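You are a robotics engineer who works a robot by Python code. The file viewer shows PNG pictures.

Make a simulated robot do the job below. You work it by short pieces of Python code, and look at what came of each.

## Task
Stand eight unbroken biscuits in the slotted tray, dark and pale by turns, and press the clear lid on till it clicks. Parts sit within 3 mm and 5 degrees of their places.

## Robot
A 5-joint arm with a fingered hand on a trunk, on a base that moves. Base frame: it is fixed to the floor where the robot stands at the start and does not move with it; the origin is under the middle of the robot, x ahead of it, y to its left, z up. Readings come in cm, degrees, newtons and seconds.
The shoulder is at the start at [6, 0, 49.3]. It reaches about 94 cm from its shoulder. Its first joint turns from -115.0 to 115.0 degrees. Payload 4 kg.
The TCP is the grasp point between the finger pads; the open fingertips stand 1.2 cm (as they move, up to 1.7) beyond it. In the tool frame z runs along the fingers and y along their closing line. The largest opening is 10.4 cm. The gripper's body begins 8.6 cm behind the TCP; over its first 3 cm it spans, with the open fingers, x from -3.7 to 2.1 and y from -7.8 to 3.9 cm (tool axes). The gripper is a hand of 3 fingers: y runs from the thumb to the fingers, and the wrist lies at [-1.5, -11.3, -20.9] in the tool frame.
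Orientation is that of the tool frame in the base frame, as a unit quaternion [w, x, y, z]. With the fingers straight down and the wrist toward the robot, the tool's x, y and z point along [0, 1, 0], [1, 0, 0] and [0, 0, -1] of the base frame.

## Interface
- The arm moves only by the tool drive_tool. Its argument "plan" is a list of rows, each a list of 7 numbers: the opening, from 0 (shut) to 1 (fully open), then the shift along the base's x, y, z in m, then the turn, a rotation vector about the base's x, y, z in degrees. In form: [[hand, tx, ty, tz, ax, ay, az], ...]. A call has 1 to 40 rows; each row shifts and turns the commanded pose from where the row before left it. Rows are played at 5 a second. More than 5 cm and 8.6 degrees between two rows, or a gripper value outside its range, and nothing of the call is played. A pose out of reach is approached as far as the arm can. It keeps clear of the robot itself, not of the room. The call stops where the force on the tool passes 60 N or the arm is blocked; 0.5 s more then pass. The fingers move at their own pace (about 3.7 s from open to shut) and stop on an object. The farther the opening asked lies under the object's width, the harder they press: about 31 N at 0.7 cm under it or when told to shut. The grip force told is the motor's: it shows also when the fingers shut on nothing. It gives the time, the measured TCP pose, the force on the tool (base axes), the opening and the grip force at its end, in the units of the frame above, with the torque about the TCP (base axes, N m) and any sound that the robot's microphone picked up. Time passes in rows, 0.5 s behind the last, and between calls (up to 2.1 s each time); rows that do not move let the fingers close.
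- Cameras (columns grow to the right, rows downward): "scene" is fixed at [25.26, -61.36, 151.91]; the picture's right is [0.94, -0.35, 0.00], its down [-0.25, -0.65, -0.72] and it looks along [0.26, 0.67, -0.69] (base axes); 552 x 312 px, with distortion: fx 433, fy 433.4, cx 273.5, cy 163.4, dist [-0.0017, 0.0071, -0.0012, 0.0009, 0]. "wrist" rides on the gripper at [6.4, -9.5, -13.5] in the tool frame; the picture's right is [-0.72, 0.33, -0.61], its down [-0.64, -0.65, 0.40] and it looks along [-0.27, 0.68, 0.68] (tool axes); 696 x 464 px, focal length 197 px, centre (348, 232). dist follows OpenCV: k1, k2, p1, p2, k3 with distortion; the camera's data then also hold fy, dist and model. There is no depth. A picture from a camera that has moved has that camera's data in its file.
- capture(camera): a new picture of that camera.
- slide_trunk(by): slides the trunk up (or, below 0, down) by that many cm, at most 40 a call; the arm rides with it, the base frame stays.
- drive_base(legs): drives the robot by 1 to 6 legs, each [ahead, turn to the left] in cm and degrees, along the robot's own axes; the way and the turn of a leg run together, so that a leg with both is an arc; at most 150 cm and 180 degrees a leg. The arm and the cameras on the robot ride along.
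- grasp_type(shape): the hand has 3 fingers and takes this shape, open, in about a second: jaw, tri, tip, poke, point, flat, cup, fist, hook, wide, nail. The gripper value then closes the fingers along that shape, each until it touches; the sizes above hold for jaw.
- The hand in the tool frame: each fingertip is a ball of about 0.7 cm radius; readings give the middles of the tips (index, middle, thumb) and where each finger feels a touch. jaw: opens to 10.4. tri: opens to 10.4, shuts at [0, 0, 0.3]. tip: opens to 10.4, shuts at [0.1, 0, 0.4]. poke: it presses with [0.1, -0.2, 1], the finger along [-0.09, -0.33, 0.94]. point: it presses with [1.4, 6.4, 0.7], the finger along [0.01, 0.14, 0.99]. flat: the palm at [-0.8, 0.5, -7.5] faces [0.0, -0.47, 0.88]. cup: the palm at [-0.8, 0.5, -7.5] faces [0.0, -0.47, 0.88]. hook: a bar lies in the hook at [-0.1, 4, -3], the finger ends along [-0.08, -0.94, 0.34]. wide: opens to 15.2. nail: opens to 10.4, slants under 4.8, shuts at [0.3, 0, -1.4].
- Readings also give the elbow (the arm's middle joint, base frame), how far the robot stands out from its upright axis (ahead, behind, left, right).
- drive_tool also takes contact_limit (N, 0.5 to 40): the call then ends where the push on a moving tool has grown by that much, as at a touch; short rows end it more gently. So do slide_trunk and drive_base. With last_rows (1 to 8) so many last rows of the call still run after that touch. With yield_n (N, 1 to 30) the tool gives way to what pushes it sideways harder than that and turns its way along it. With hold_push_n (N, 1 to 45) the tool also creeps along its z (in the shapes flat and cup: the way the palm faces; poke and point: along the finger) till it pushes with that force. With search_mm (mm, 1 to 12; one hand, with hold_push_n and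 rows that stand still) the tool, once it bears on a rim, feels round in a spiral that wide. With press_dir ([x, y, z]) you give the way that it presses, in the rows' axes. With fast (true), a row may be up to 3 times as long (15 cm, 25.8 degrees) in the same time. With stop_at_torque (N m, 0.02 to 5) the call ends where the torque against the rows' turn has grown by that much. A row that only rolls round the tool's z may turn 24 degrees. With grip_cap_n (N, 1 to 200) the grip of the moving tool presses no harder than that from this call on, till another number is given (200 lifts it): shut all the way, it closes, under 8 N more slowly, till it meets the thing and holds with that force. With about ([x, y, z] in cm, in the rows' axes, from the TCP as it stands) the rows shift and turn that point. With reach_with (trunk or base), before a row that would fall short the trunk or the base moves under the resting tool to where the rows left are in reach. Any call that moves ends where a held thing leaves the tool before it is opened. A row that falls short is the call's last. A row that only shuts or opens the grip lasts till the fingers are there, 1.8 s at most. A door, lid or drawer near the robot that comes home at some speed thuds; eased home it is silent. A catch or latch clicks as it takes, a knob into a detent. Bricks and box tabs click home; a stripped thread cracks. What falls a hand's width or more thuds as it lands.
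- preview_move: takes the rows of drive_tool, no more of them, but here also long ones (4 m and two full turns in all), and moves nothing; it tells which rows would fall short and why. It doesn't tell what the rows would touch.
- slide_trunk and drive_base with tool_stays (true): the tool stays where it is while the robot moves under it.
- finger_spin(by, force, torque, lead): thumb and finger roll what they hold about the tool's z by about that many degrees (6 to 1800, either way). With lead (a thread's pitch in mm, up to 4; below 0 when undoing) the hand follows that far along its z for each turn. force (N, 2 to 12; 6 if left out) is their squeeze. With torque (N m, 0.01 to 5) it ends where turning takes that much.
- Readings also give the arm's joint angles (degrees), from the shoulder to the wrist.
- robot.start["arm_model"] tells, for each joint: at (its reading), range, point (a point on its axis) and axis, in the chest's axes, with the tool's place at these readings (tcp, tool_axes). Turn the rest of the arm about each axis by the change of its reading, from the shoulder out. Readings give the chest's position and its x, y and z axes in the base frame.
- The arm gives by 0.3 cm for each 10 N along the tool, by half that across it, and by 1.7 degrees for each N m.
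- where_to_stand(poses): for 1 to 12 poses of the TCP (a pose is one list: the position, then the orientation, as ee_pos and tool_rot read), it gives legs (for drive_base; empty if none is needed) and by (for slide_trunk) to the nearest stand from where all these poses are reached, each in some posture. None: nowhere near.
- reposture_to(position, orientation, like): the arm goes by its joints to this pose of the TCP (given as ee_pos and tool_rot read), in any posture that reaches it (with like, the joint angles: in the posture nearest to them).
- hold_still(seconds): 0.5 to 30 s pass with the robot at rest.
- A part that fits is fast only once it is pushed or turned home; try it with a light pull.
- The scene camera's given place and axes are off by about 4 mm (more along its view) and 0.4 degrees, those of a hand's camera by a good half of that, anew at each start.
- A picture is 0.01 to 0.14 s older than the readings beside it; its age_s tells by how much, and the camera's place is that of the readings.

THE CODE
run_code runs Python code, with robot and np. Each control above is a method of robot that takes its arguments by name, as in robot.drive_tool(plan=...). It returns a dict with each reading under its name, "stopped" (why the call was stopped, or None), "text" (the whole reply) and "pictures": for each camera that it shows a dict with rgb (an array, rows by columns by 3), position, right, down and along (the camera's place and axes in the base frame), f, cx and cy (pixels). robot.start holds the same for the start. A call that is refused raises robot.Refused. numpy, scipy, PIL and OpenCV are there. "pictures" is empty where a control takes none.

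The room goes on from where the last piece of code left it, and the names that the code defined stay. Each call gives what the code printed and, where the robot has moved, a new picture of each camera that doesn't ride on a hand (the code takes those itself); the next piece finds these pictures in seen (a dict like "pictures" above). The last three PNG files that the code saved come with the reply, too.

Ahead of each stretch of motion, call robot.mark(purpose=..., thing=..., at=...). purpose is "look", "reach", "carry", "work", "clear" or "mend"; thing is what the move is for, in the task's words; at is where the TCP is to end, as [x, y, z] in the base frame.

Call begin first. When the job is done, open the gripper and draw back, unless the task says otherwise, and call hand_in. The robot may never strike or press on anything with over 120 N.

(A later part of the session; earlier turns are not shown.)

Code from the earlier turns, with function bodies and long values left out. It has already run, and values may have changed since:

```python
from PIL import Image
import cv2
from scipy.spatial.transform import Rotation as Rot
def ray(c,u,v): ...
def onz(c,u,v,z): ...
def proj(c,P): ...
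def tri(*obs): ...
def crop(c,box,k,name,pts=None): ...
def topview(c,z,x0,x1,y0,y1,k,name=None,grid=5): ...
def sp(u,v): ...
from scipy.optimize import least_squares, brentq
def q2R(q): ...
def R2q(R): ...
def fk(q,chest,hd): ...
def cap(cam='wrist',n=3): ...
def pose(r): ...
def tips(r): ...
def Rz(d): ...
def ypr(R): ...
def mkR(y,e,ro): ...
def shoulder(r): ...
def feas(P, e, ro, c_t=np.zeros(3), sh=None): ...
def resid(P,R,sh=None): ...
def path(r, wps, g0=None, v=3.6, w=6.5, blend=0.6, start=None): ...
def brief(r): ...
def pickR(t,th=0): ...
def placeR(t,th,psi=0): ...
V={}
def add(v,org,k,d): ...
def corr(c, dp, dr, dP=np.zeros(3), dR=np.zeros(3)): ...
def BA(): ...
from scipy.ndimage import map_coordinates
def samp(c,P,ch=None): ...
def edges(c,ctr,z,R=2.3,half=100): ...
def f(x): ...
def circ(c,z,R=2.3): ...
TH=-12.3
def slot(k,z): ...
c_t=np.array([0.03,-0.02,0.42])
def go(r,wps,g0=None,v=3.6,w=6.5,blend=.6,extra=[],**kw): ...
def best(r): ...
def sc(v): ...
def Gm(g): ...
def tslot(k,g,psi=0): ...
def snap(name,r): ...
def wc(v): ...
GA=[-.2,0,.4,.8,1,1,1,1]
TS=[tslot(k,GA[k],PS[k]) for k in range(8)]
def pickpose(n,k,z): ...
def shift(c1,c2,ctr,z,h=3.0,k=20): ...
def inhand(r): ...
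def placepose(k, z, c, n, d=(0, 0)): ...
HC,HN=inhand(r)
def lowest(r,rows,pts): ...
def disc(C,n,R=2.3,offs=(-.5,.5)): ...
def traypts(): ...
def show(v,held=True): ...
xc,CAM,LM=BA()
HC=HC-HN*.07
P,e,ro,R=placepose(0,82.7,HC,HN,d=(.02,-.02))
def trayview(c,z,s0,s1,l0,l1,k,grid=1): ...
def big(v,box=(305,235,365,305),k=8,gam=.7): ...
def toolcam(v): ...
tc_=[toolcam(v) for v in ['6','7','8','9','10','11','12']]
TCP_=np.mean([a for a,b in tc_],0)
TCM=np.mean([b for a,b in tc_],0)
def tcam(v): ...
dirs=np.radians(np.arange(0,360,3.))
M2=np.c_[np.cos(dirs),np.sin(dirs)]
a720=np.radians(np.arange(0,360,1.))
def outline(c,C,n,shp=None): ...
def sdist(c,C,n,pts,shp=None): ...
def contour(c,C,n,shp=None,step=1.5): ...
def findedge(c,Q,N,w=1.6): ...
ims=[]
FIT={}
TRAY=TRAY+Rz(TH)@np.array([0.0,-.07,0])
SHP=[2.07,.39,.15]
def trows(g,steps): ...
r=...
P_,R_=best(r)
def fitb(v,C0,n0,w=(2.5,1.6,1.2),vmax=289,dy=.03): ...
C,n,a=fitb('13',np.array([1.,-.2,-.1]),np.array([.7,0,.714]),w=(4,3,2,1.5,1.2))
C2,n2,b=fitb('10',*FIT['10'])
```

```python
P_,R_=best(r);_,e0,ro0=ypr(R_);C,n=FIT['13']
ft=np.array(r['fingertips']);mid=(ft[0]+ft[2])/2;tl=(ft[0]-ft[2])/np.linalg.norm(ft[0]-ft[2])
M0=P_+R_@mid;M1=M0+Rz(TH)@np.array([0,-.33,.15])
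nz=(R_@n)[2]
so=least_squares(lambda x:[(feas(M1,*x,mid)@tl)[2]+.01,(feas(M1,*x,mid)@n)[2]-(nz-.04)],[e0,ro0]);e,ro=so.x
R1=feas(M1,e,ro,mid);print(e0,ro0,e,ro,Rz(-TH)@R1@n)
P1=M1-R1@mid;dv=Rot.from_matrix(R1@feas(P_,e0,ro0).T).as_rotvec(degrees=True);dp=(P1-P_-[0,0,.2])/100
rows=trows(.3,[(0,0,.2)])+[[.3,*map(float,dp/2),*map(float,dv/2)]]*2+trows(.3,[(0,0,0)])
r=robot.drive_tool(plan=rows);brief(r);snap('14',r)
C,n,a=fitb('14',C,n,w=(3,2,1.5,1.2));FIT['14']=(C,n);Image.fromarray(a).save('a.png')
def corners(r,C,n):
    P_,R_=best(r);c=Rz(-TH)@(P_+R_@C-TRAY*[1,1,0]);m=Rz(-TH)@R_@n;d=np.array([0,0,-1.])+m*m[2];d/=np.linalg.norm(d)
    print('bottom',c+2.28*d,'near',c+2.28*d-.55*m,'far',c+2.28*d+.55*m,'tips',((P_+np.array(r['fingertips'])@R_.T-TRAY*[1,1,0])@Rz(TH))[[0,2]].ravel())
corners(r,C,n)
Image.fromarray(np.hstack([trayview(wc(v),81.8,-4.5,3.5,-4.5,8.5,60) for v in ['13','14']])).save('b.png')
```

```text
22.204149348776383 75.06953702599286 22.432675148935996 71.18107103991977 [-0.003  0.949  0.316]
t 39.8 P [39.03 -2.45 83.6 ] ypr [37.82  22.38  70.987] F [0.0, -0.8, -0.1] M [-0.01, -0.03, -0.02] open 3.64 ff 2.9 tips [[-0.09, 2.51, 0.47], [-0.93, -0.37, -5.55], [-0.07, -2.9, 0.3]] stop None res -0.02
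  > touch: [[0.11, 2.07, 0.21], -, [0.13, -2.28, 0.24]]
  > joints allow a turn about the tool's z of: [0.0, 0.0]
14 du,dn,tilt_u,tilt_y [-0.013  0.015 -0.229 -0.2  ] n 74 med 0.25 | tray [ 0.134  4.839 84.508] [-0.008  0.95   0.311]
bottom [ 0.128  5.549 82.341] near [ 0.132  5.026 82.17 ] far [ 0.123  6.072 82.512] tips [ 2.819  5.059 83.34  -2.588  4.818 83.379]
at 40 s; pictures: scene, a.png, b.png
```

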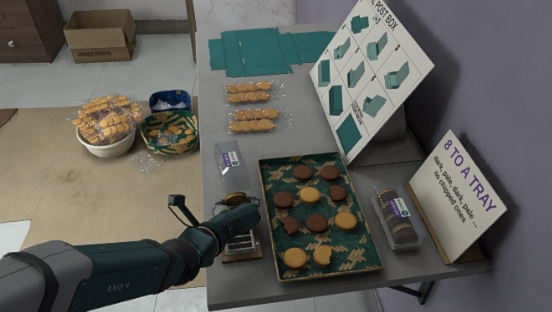

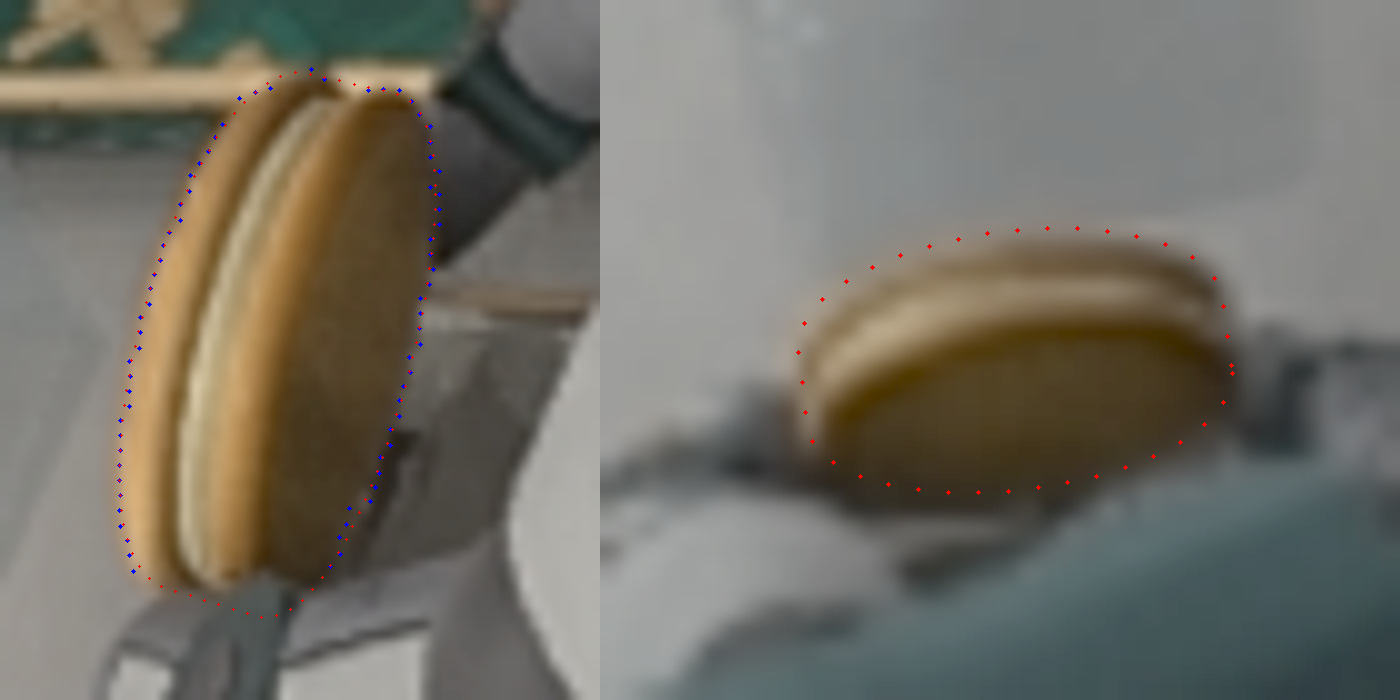

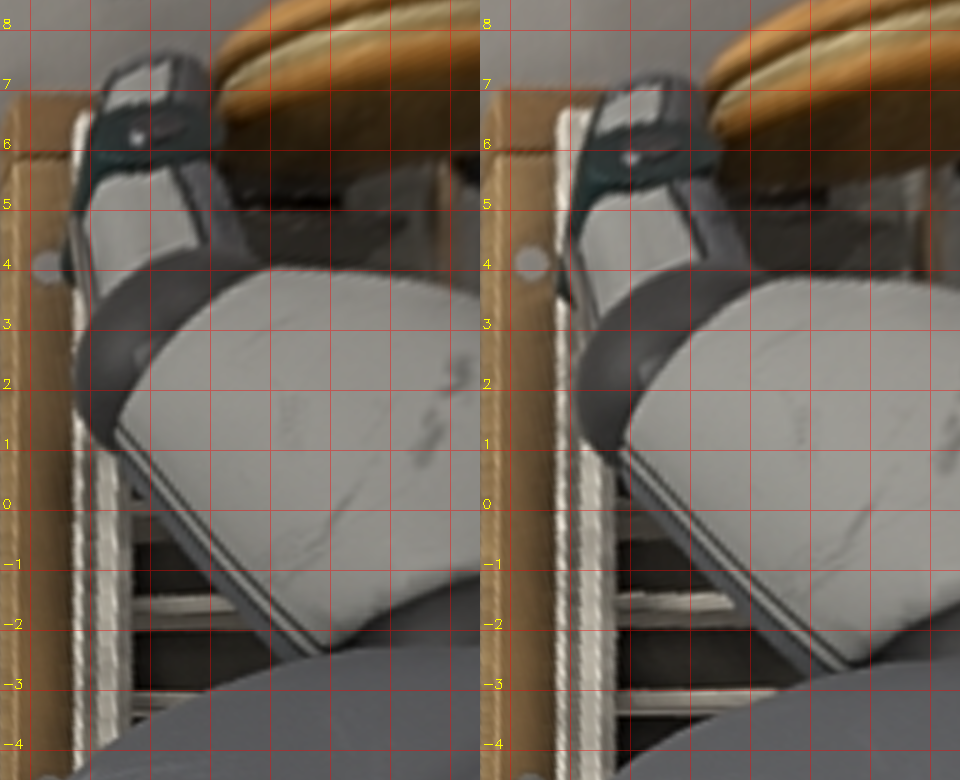

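```python
r=robot.drive_tool(plan=trows(.3,[(-.04,.01,-.14),(-.04,.01,-.14),(-.02,.02,-.14),(0,.02,-.13),(0,0,0)]),contact_limit=4);brief(r);snap('15',r)
C,n,a=fitb('15',C,n,w=(3,2,1.5,1.2));FIT['15']=(C,n);Image.fromarray(a).save('a.png');corners(r,C,n)
```

```text
t 41.0 P [38.85 -2.34 83.13] ypr [37.942 22.482 71.091] F [-0.1, -0.5, 2.0] M [0.0, 0.05, 0.01] open 3.75 ff 3.0 tips [[-0.09, 2.51, 0.47], [-0.92, -0.42, -5.39], [-0.07, -2.9, 0.3]] stop None res 0.08
  > touch: [[0.08, 2.01, 0.37], -, [-0.18, -2.47, 0.33]]
  > joints allow a turn about the tool's z of: [0.0, 0.0]
15 du,dn,tilt_u,tilt_y [ 0.095 -0.078  1.15  -1.125] n 71 med 0.22 | tray [-0.021  4.833 84.031] [-0.029  0.944  0.33 ]
bottom [-0.044  5.585 81.879] near [-0.028  5.066 81.697] far [-0.06   6.104 82.06 ] tips [ 2.659  5.16  82.791 -2.748  4.911 82.843]
at 41 s; pictures: scene, a.png
```

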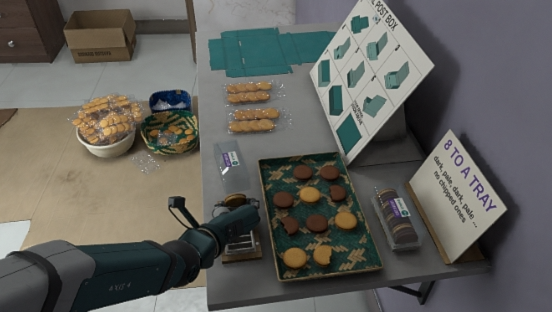

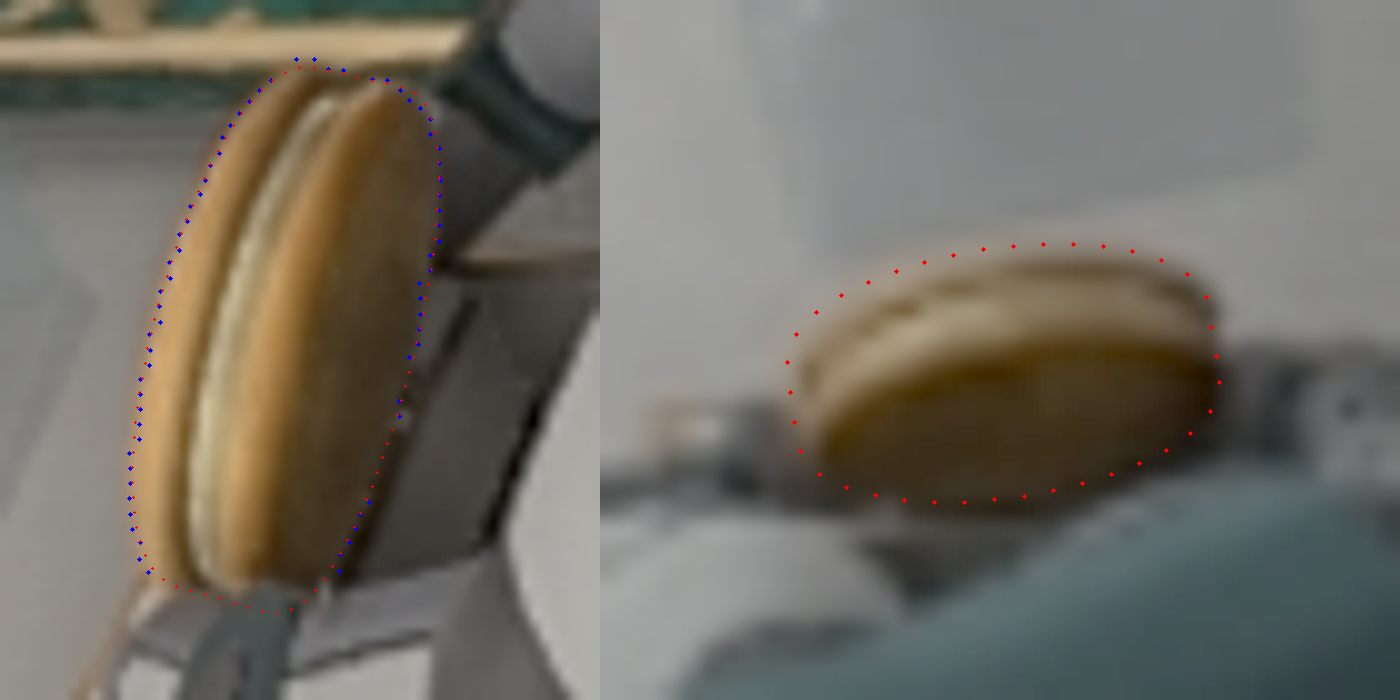

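```python
r=robot.drive_tool(plan=trows(.3,[(0,.1,.03),(0,.1,.01),(0,.1,.01),(0,.05,0),(0,0,0)]),contact_limit=5);brief(r);snap('16',r)
C,n,a=fitb('16',C,n,w=(4,3,2,1.5,1.2));FIT['16']=(C,n);Image.fromarray(a).save('a.png');corners(r,C,n)
```

```text
t 42.5 P [38.97 -2.17 83.18] ypr [38.115 22.582 71.132] F [0.1, -1.2, 1.3] M [0.01, -0.04, 0.0] open 3.43 ff 3.4 tips [[-0.02, 2.32, 0.37], [-0.92, -0.42, -5.39], [0.04, -2.8, 0.32]] stop None res -0.10
  > touch: [[0.01, 2.05, 0.5], -, [0.07, -2.3, 0.21]]
  > joints allow a turn about the tool's z of: [0.0, 0.0]
16 du,dn,tilt_u,tilt_y [ 0.2    0.105 -5.066 -0.222] n 79 med 0.23 | tray [-0.06   5.069 84.378] [-0.034  0.969  0.244]
bottom [-0.08   5.626 82.167] near [-0.061  5.093 82.033] far [-0.099  6.159 82.301] tips [ 2.475  5.312 83.019 -2.644  5.179 83.058]
at 42 s; pictures: scene, a.png
```

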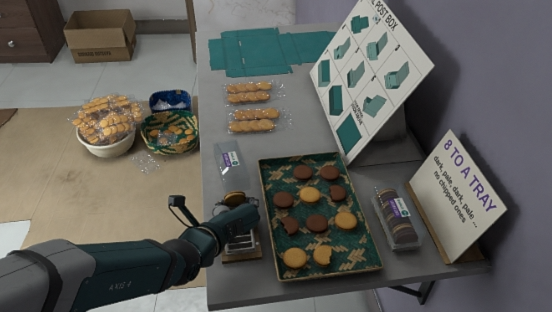

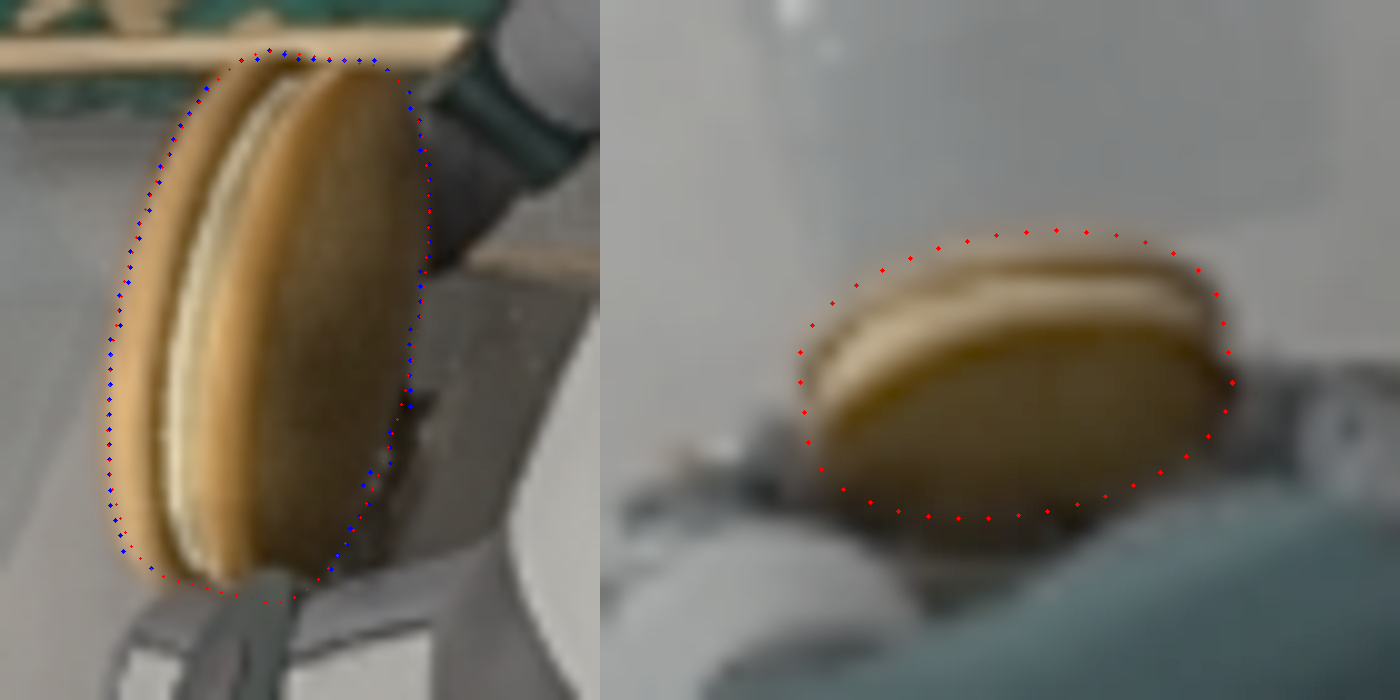

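```python
r=robot.drive_tool(plan=trows(.3,[(.02,-.06,-.07),(0,-.01,-.05)])+trows(.54,[(0,0,0),(0,0,0)]));brief(r);snap('17',r)
show('17',held=False)
```

```text
t 44.1 P [38.93 -2.07 83.06] ypr [38.149 22.586 71.302] F [0.2, 0.6, 0.7] M [-0.01, 0.05, -0.02] open 5.8 ff 0.1 tips [[-0.06, 3.54, 0.39], [-0.87, -0.42, -4.7], [0.06, -3.69, 0.29]] stop None res -0.00
  > mean force: [-0.02, -0.12, -0.03]
  > joints allow a turn about the tool's z of: [0.0, 0.0]
biscuit in tray frame [ 0.     5.425 82.738] normal [-0.022  0.999 -0.042]
at 44 s; pictures: scene, a.png, b.png
```

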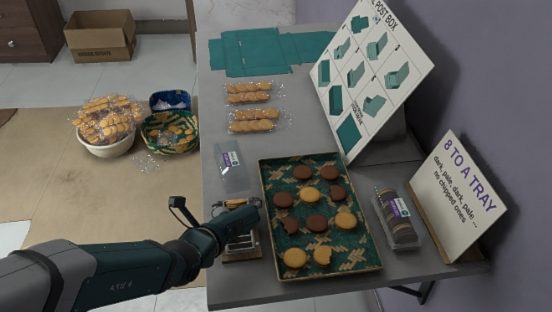

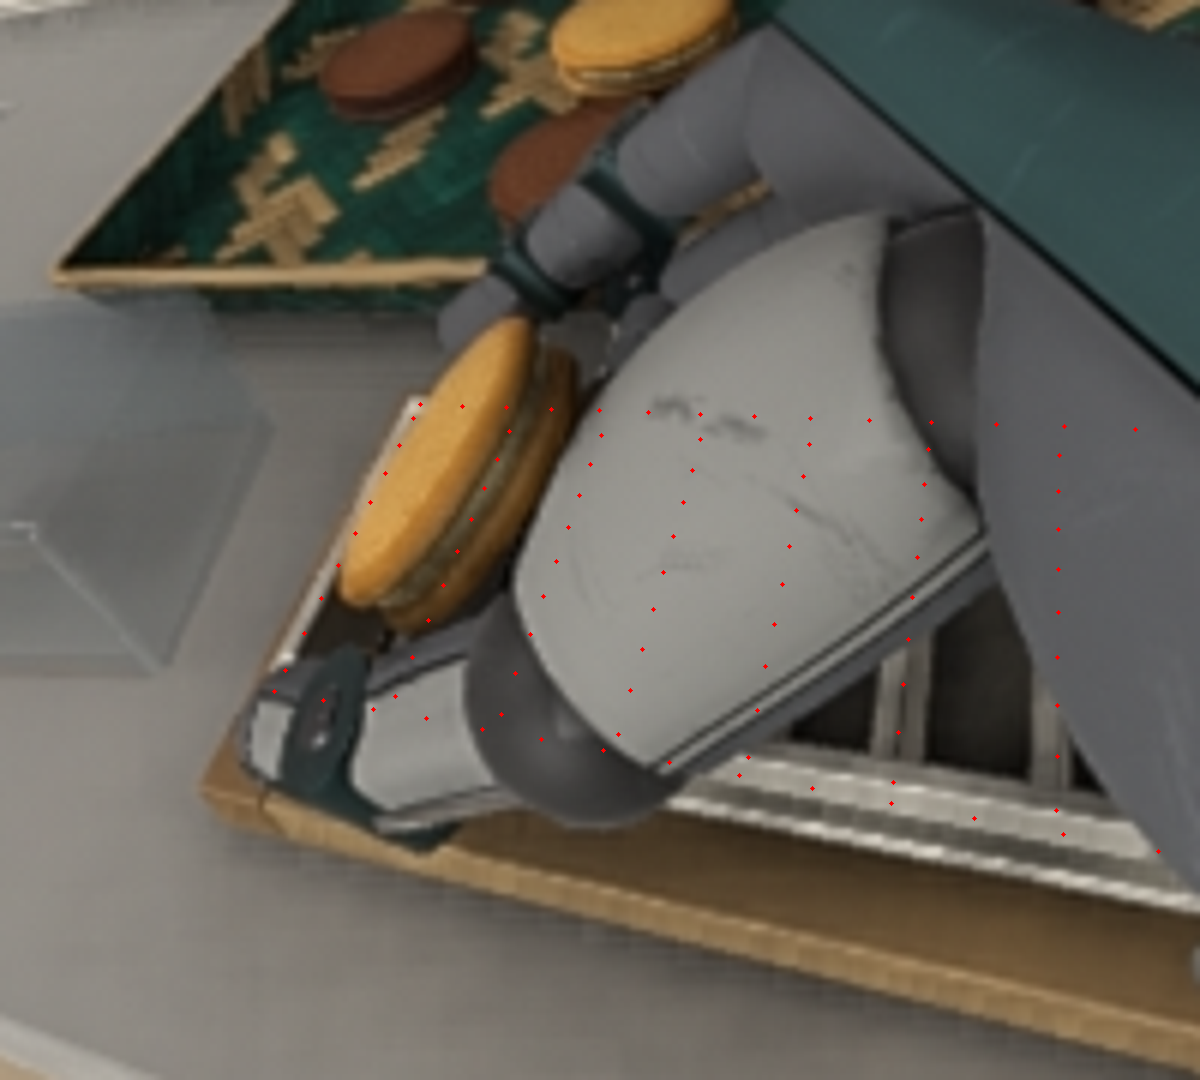

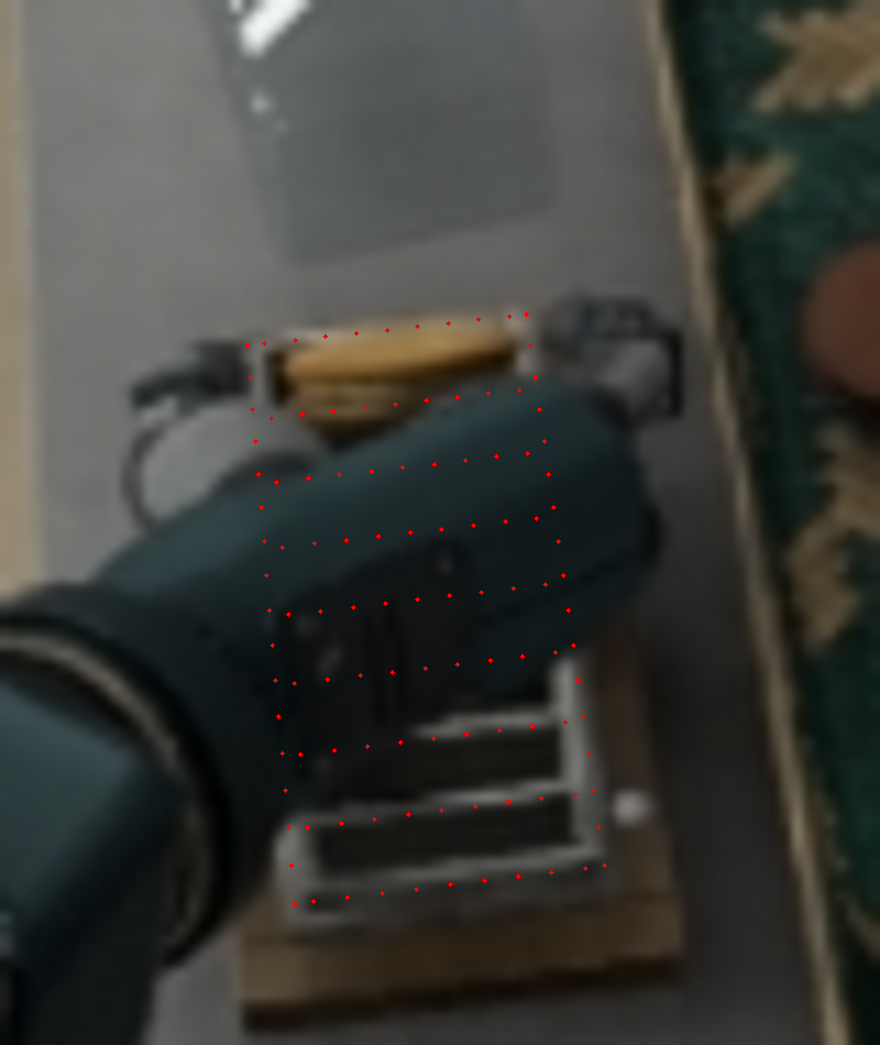

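```python
def fitfree(v,Ct,nt,keep,w=(5,4,3,2,1.5,1.2),ssig=.15):
    # pose in the tray frame
    c=wc(v);cs=sc(v)
    def un(x):
        n=np.array([np.sin(np.radians(x[4])),np.cos(np.radians(x[3])),np.sin(np.radians(x[3]))]);n/=np.linalg.norm(n)
        return TRAY*[1,1,0]+Rz(TH)@x[:3],Rz(TH)@n
    x=np.r_[Ct,nt]
    for ww in w:
        Q,N=contour(c,*un(x));k=keep(Q);pts=findedge(c,Q[k],N[k],ww)
        so=least_squares(lambda x:np.r_[sdist(c,*un(x),pts)/.3,(x[0]-Ct[0])/ssig],x,loss='soft_l1');x=so.x
    print(v,x,len(pts),'med %.2f'%(np.median(np.abs(so.fun))*.3));C,n=un(x)
    u_,v_=proj(c,C)[0].round().astype(int);box=(u_-35,v_-35,u_+35,v_+35);a=big(v,box,10)
    for u_,v_ in pts:cv2.circle(a,(int((u_+.5-box[0])*10),int((v_+.5-box[1])*10)),2,(0,0,255),-1)
    for u_,v_ in contour(c,C,n)[0]:cv2.circle(a,(int((u_+.5-box[0])*10),int((v_+.5-box[1])*10)),1,(255,0,0),-1)
    u_,v_=proj(cs,C)[0].round().astype(int);box=(u_-20,v_-18,u_+20,v_+17)
    b=np.array(Image.fromarray(cs['rgb']).crop(box).resize((800,700),Image.BICUBIC));b=(255*(b/255)**.6).astype(np.uint8)
    for u_,v_ in contour(cs,C,n)[0]:cv2.circle(b,(int((u_+.5-box[0])*20),int((v_+.5-box[1])*20)),2,(255,0,0),-1)
    return x,np.hstack([a,b])
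x,a=fitfree('17',[0.1,4.25,83.2],[48,0],lambda Q:Q[:,0]<400);Image.fromarray(a).save('a.png')
print(((tips(r)-TRAY*[1,1,0])@Rz(TH)))
```

```text
17 [ 0.034  4.148 83.615 50.213 -1.954] 85 med 0.40
[[ 3.596  5.365 82.837]
 [-0.263  0.433 84.576]
 [-3.632  5.173 82.953]]
at 44 s; pictures: a.png
```

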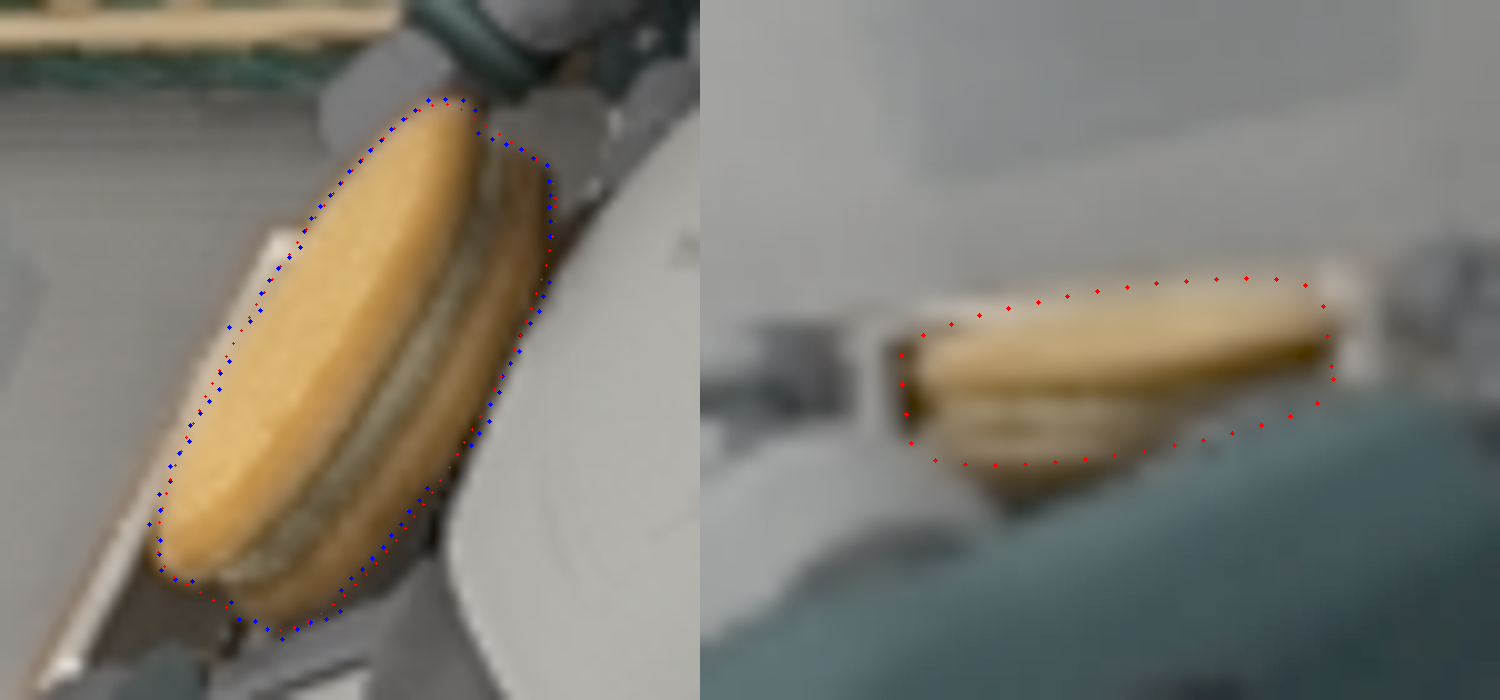

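```python
robot.mark(purpose='mend',thing='first pale biscuit',at=[38.7,-3.2,83.5])
r=robot.drive_tool(plan=trows(.54,[(.02,-.15,.03),(.02,-.2,.05),(.02,-.25,.1),(.02,-.25,.1),(.02,-.2,.1),(0,-.1,.03)]));brief(r);snap('18',r)
show('18',held=False)
```

```text
t 46.3 P [38.75 -3.28 83.44] ypr [37.258 22.223 70.46 ] F [0.2, 0.6, 0.7] M [0.01, -0.01, -0.01] open 5.76 ff 0.1 tips [[-0.06, 3.54, 0.39], [-0.87, -0.42, -4.7], [0.04, -3.52, 0.3]] stop None res 0.13
  > joints allow a turn about the tool's z of: [0.0, 0.0]
biscuit in tray frame [ 0.057  4.206 83.135] normal [-0.011  0.999 -0.046]
at 46 s; pictures: scene, a.png, b.png
```

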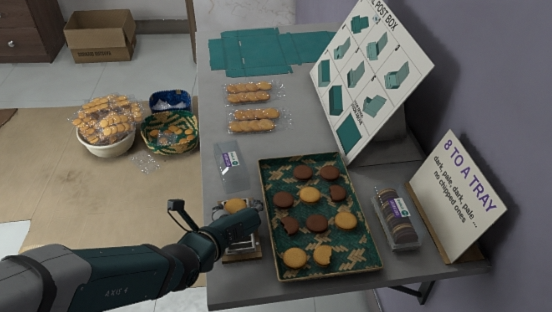

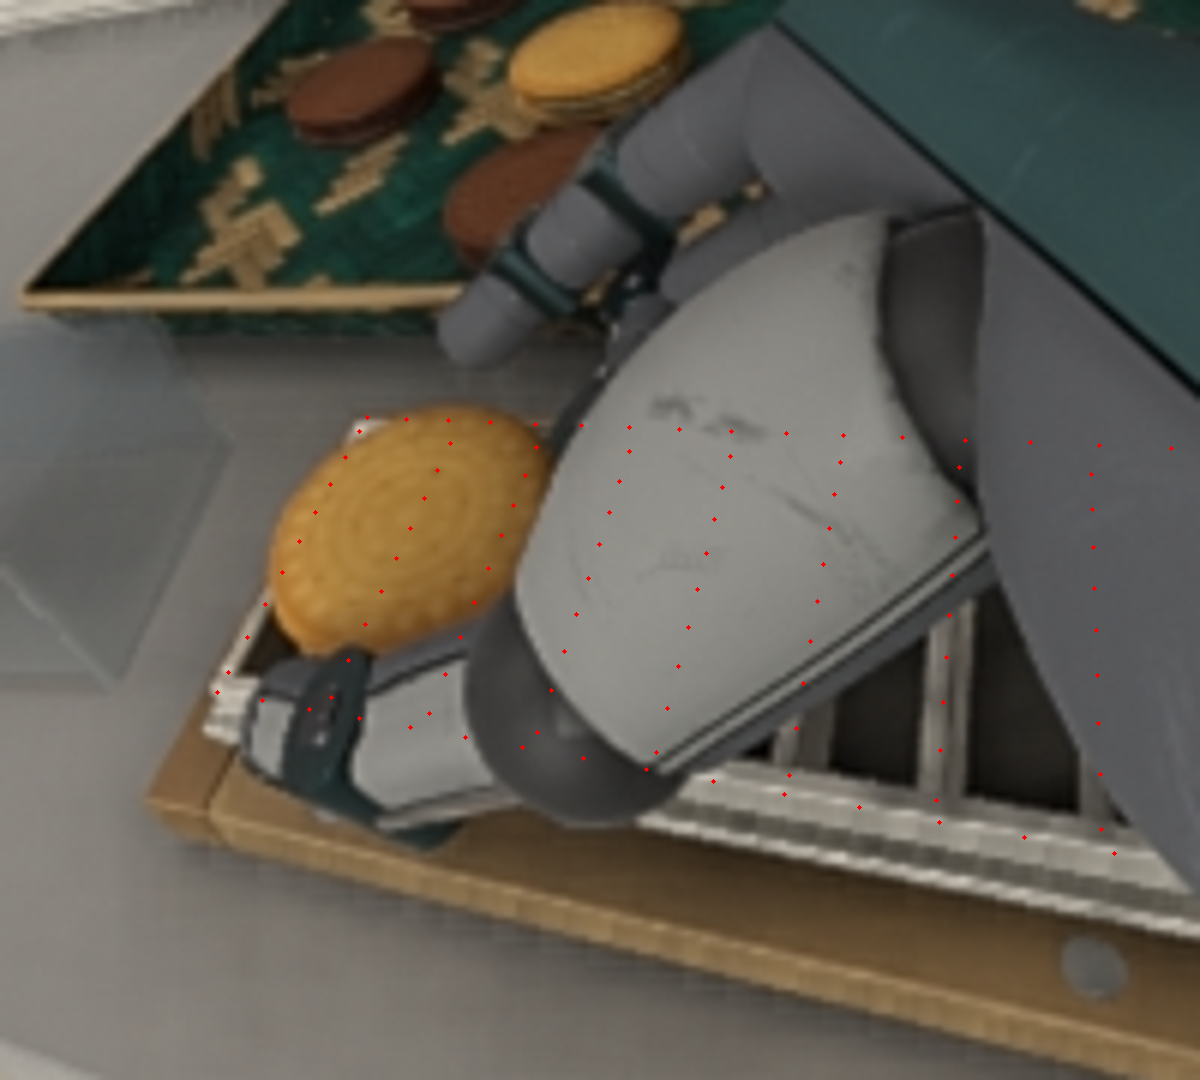

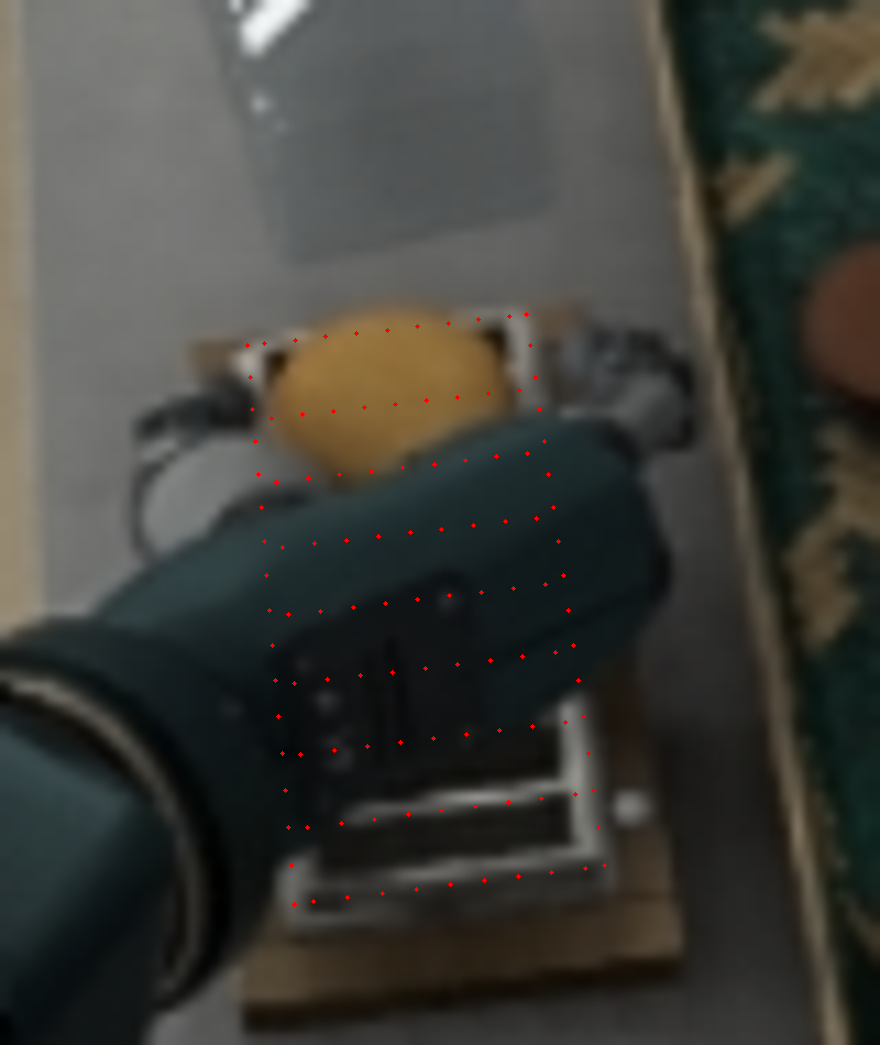

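```python
x,a=fitfree('18',[0.05,4.0,82.5],[90,0],lambda Q:(Q[:,1]<292)&(Q[:,0]+.4*(Q[:,1]-268)<360),w=(4,3,2,1.5,1.2),ssig=.03);Image.fromarray(a).save('c.png')
def pickat(C,k,t=None,g=None):
    _,e,ro=ypr(pickR(TS[k] if t is None else t)@Gm(GA[k] if g is None else g).T);R=feas(C,e,ro,c_t)
    return C-R@c_t,e,ro,R
c_t=np.array([-.03,-.1,.37])
def TW(s_,l_,z):return TRAY*[1,1,0]+Rz(TH)@np.array([s_,l_,z])
def WT(P):return (np.array(P)-TRAY*[1,1,0])@Rz(TH)
P,e,ro,R=pickat(TW(x[0],x[1],84.2),0)
P0,R0=best(r);_,e0,ro0=ypr(R0)
robot.mark(purpose='mend',thing='first pale biscuit',at=[float(a) for a in P-[0,0,1.5]])
r=go(r,[(P0+[0,0,1.6],e0+2,ro0-8,.54),(P+[0,0,.9],e,ro+8,.54),(P,e,ro,.54)],v=1.5,w=7.5);snap('19',r)
print(WT(tips(r)))
x,a=fitfree('19',x[:3],x[3:],lambda Q:(Q[:,1]<298),w=(3,2,1.5,1.2),ssig=.03);Image.fromarray(a).save('a.png')
c=wc('19');crop(c,(250,200,410,380),7,'b.png',proj(c,traypts()))
```

```text
18 [-0.005  4.1   82.593 87.134  3.564] 46 med 0.15
t 51.1 P [38.53 -2.69 84.51] ypr [ 42.6    46.319 -39.625] F [-1.0, 0.2, -0.3] M [0.0, 0.0, -0.01] open 5.76 ff 0.1 tips [[-0.06, 3.54, 0.39], [-0.87, -0.42, -4.7], [0.04, -3.52, 0.3]] stop None res -0.01
  > joints allow a turn about the tool's z of: [0.0, 0.0]
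[[ 0.305  7.791 84.15 ]
 [-1.511  4.012 89.117]
 [-0.375  0.763 84.26 ]]
19 [ 0.008  4.239 82.597 82.222  3.005] 73 med 0.32
at 51 s; pictures: scene, c.png, a.png, b.png
```

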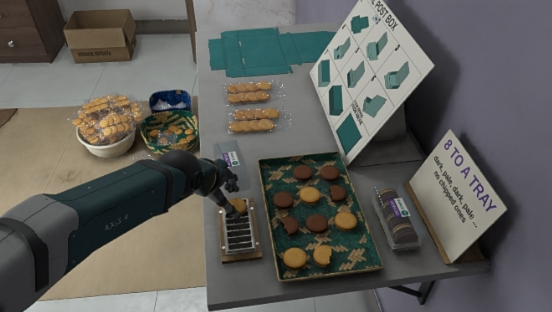

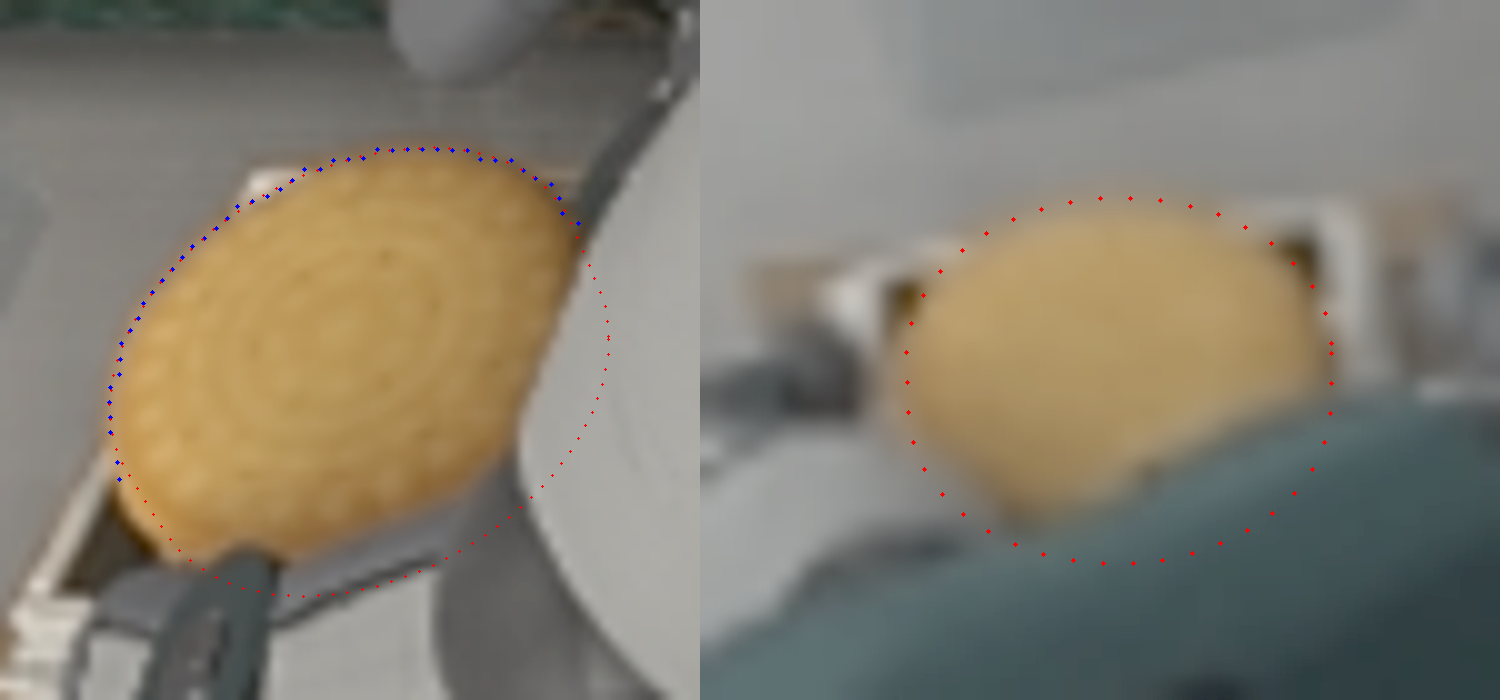

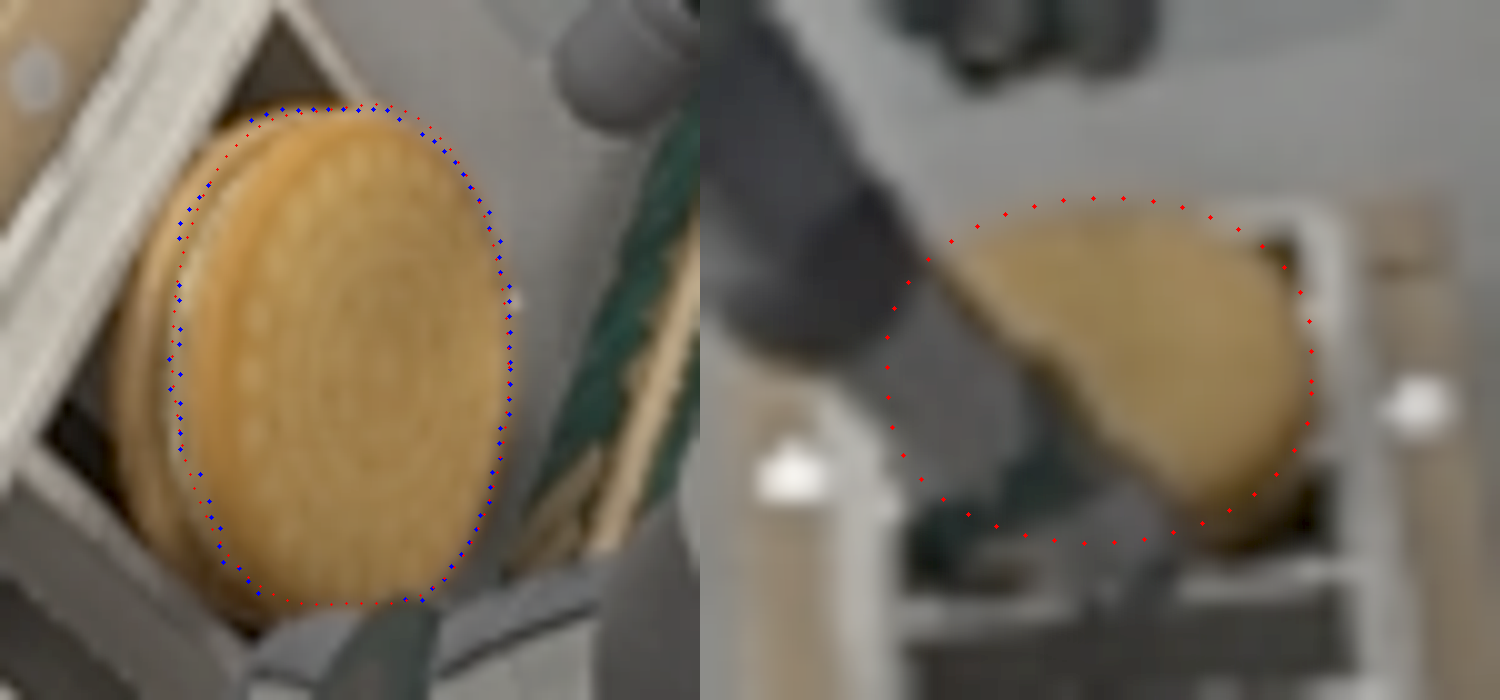

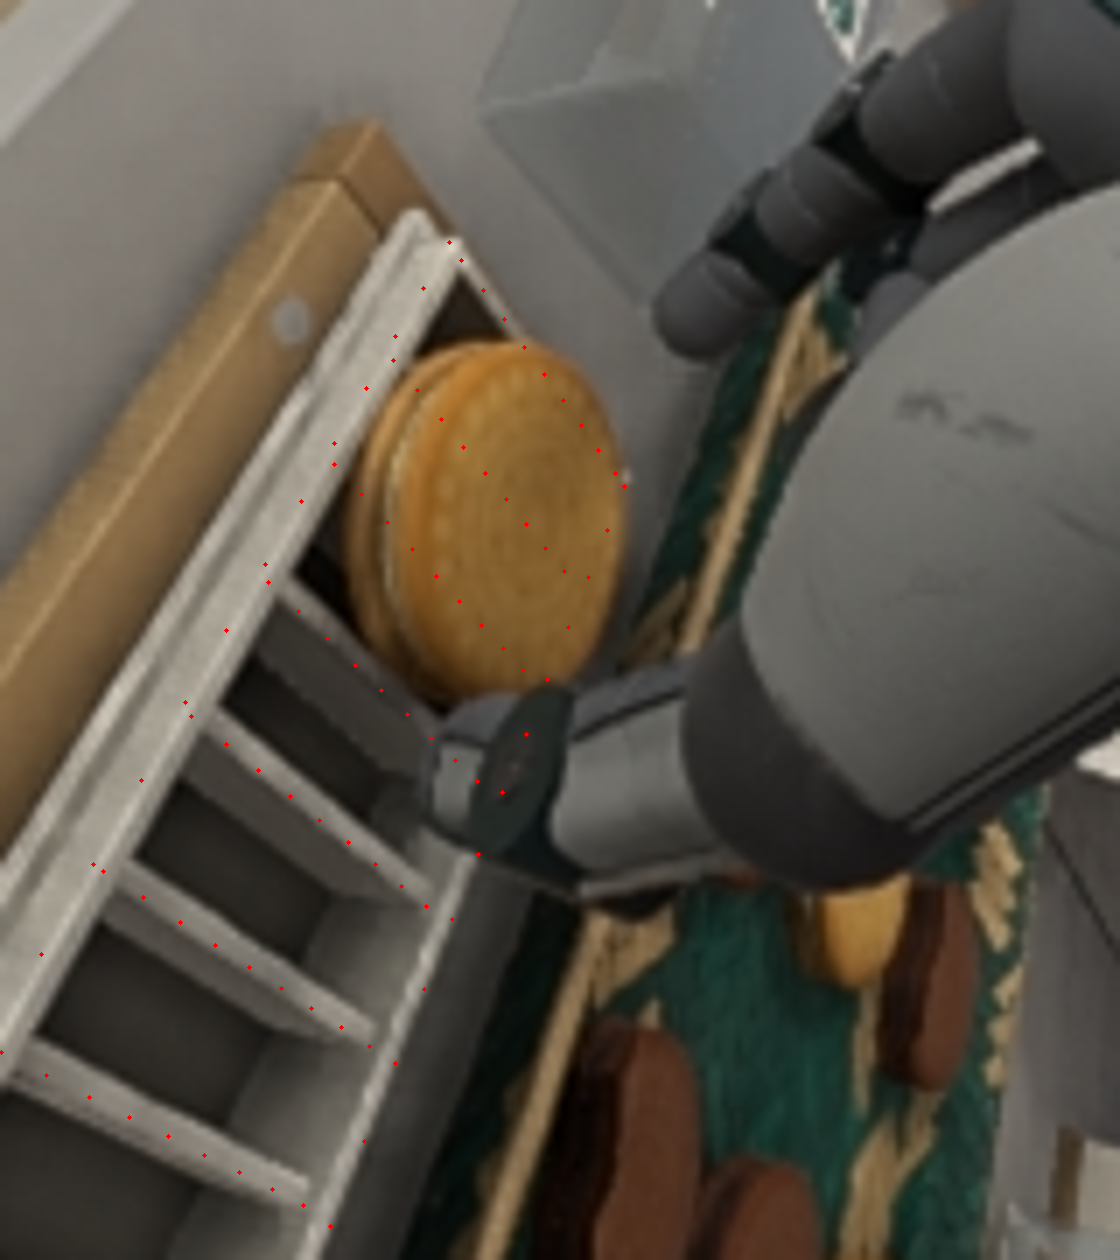

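```python
x,a=fitfree('19',[0,4.15,82.35],[90,0],lambda Q:(Q[:,1]<296),w=(3,2,1.5,1.2),ssig=.03);Image.fromarray(a).save('a.png')
def screw(c,name):
    X=LM[name];k=40;a=topview(c,X[2],X[0]-.7,X[0]+.7,X[1]-.7,X[1]+.7,k,grid=0).astype(float)
    f=(a[...,2]-a[...,0])/(a.sum(2)+1);yy,xx=np.mgrid[:a.shape[0],:a.shape[1]];dx=xx/k-.7;dy=.7-yy/k
    ds=dx*np.cos(np.radians(TH))+dy*np.sin(np.radians(TH))
    def res(p):
        rr=np.hypot(dx-p[0],dy-p[1]);m=p[2]+p[3]/(1+np.exp((rr-.29)/.04));return ((m-f)*(ds<.32)*(np.hypot(dx,dy)<.6)).ravel()
    so=least_squares(res,[0,0,-.2,.2]);return np.r_[so.x[:2],0]@Rz(TH),so.x[3]
def fkr(rr):return fk(rr['joint angles'],np.array([-7.40,-48.58,83.08]),81.61)[:2]
D=[]
for v in [str(i) for i in range(6,20)]:
    rr=V[v]['r'];P_,R_=pose(rr);Pb=best(rr)[0];Pf,Rf=fkr(rr);c=wc(v)
    out=[]
    for nme in('sFL','sNL'):
        u_,v_=proj(c,LM[nme])[0]
        if 5<u_<690 and 5<v_<458:
            d,q=screw(c,nme);out.append((d[:2].round(2),round(q,2)))
    print(v,'ee-best',((P_-Pb)@Rz(TH)).round(2),'fk-best',((Pf-Pb)@Rz(TH)).round(2),Rot.from_matrix(Rf@R_.T).as_rotvec(degrees=True).round(2),rr['chest position'][2],out)
```

```text
19 [-0.518  3.728 82.841 90.044 -1.081] 77 med 0.20
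6 ee-best [-0.03  0.03 -0.01] fk-best [-0.17 -0.08 -0.15] [0.06 0.03 0.07] 83.07 [(array([-0.03, -0.02]), np.float64(0.18))]
7 ee-best [-0.05 -0.01 -0.06] fk-best [-0.26 -0.08 -0.16] [0.07 0.04 0.01] 83.07 []
8 ee-best [ 0.02 -0.01  0.05] fk-best [-0.21  0.01  0.03] [ 0.12 -0.05 -0.01] 83.07 []
9 ee-best [ 0.03 -0.01  0.06] fk-best [-0.19  0.01  0.02] [ 0.12 -0.15 -0.02] 83.07 []
10 ee-best [-0.   -0.07 -0.04] fk-best [-0.18 -0.13 -0.08] [ 0.07 -0.05 -0.08] 83.07 [(array([0.07, 0.04]), np.float64(0.16)), (array([0.08, 0.01]), np.float64(0.18))]
11 ee-best [-0.07  0.02 -0.06] fk-best [-0.1  -0.16 -0.12] [-0.12 -0.03 -0.12] 83.07 [(array([0.05, 0.02]), np.float64(0.15)), (array([ 0.11, -0.08]), np.float64(0.17))]
12 ee-best [-0.08 -0.04  0.01] fk-best [-0.19 -0.05 -0.23] [0.01 0.13 0.03] 83.07 [(array([ 0.02, -0.  ]), np.float64(0.15)), (array([ 0.09, -0.17]), np.float64(0.19))]
13 ee-best [-0.01 -0.02  0.02] fk-best [-0.13 -0.08 -0.04] [-0.04 -0.05 -0.06] 83.07 [(array([ 0.04, -0.08]), np.float64(0.16)), (array([ 0.06, -0.24]), np.float64(0.2))]
14 ee-best [-0.07 -0.02 -0.02] fk-best [-0.25 -0.06 -0.16] [-0.06  0.1   0.08] 83.07 [(array([ 0.03, -0.03]), np.float64(0.16)), (array([ 0.01, -0.03]), np.float64(0.19))]
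15 ee-best [-0.11 -0.05  0.05] fk-best [-0.16 -0.09 -0.11] [0.07 0.07 0.03] 83.07 [(array([0.08, 0.05]), np.float64(0.13)), (array([0.01, 0.04]), np.float64(0.18))]
16 ee-best [-0.04 -0.06 -0.02] fk-best [-0.13 -0.08 -0.18] [ 0.11 -0.03 -0.03] 83.07 [(array([0.06, 0.01]), np.float64(0.15)), (array([ 0.03, -0.04]), np.float64(0.18))]
17 ee-best [-0.1  -0.01  0.06] fk-best [-0.14 -0.13 -0.16] [-0.02 -0.13 -0.  ] 83.07 [(array([-0.3 ,  0.66]), np.float64(0.07)), (array([ 0.1 , -0.02]), np.float64(0.17))]
18 ee-best [-0.07 -0.01  0.04] fk-best [-0.08 -0.08 -0.2 ] [-0.01  0.08  0.04] 83.07 [(array([0.1 , 0.11]), np.float64(0.15)), (array([-0.08, -0.03]), np.float64(0.2))]
19 ee-best [-0.06 -0.06  0.05] fk-best [-0.09 -0.1  -0.15] [-0.02 -0.05  0.06] 83.07 [(array([-0.08, -0.01]), np.float64(0.15)), (array([-0.08, -0.03]), np.float64(0.2))]
at 51 s; pictures: a.png
```

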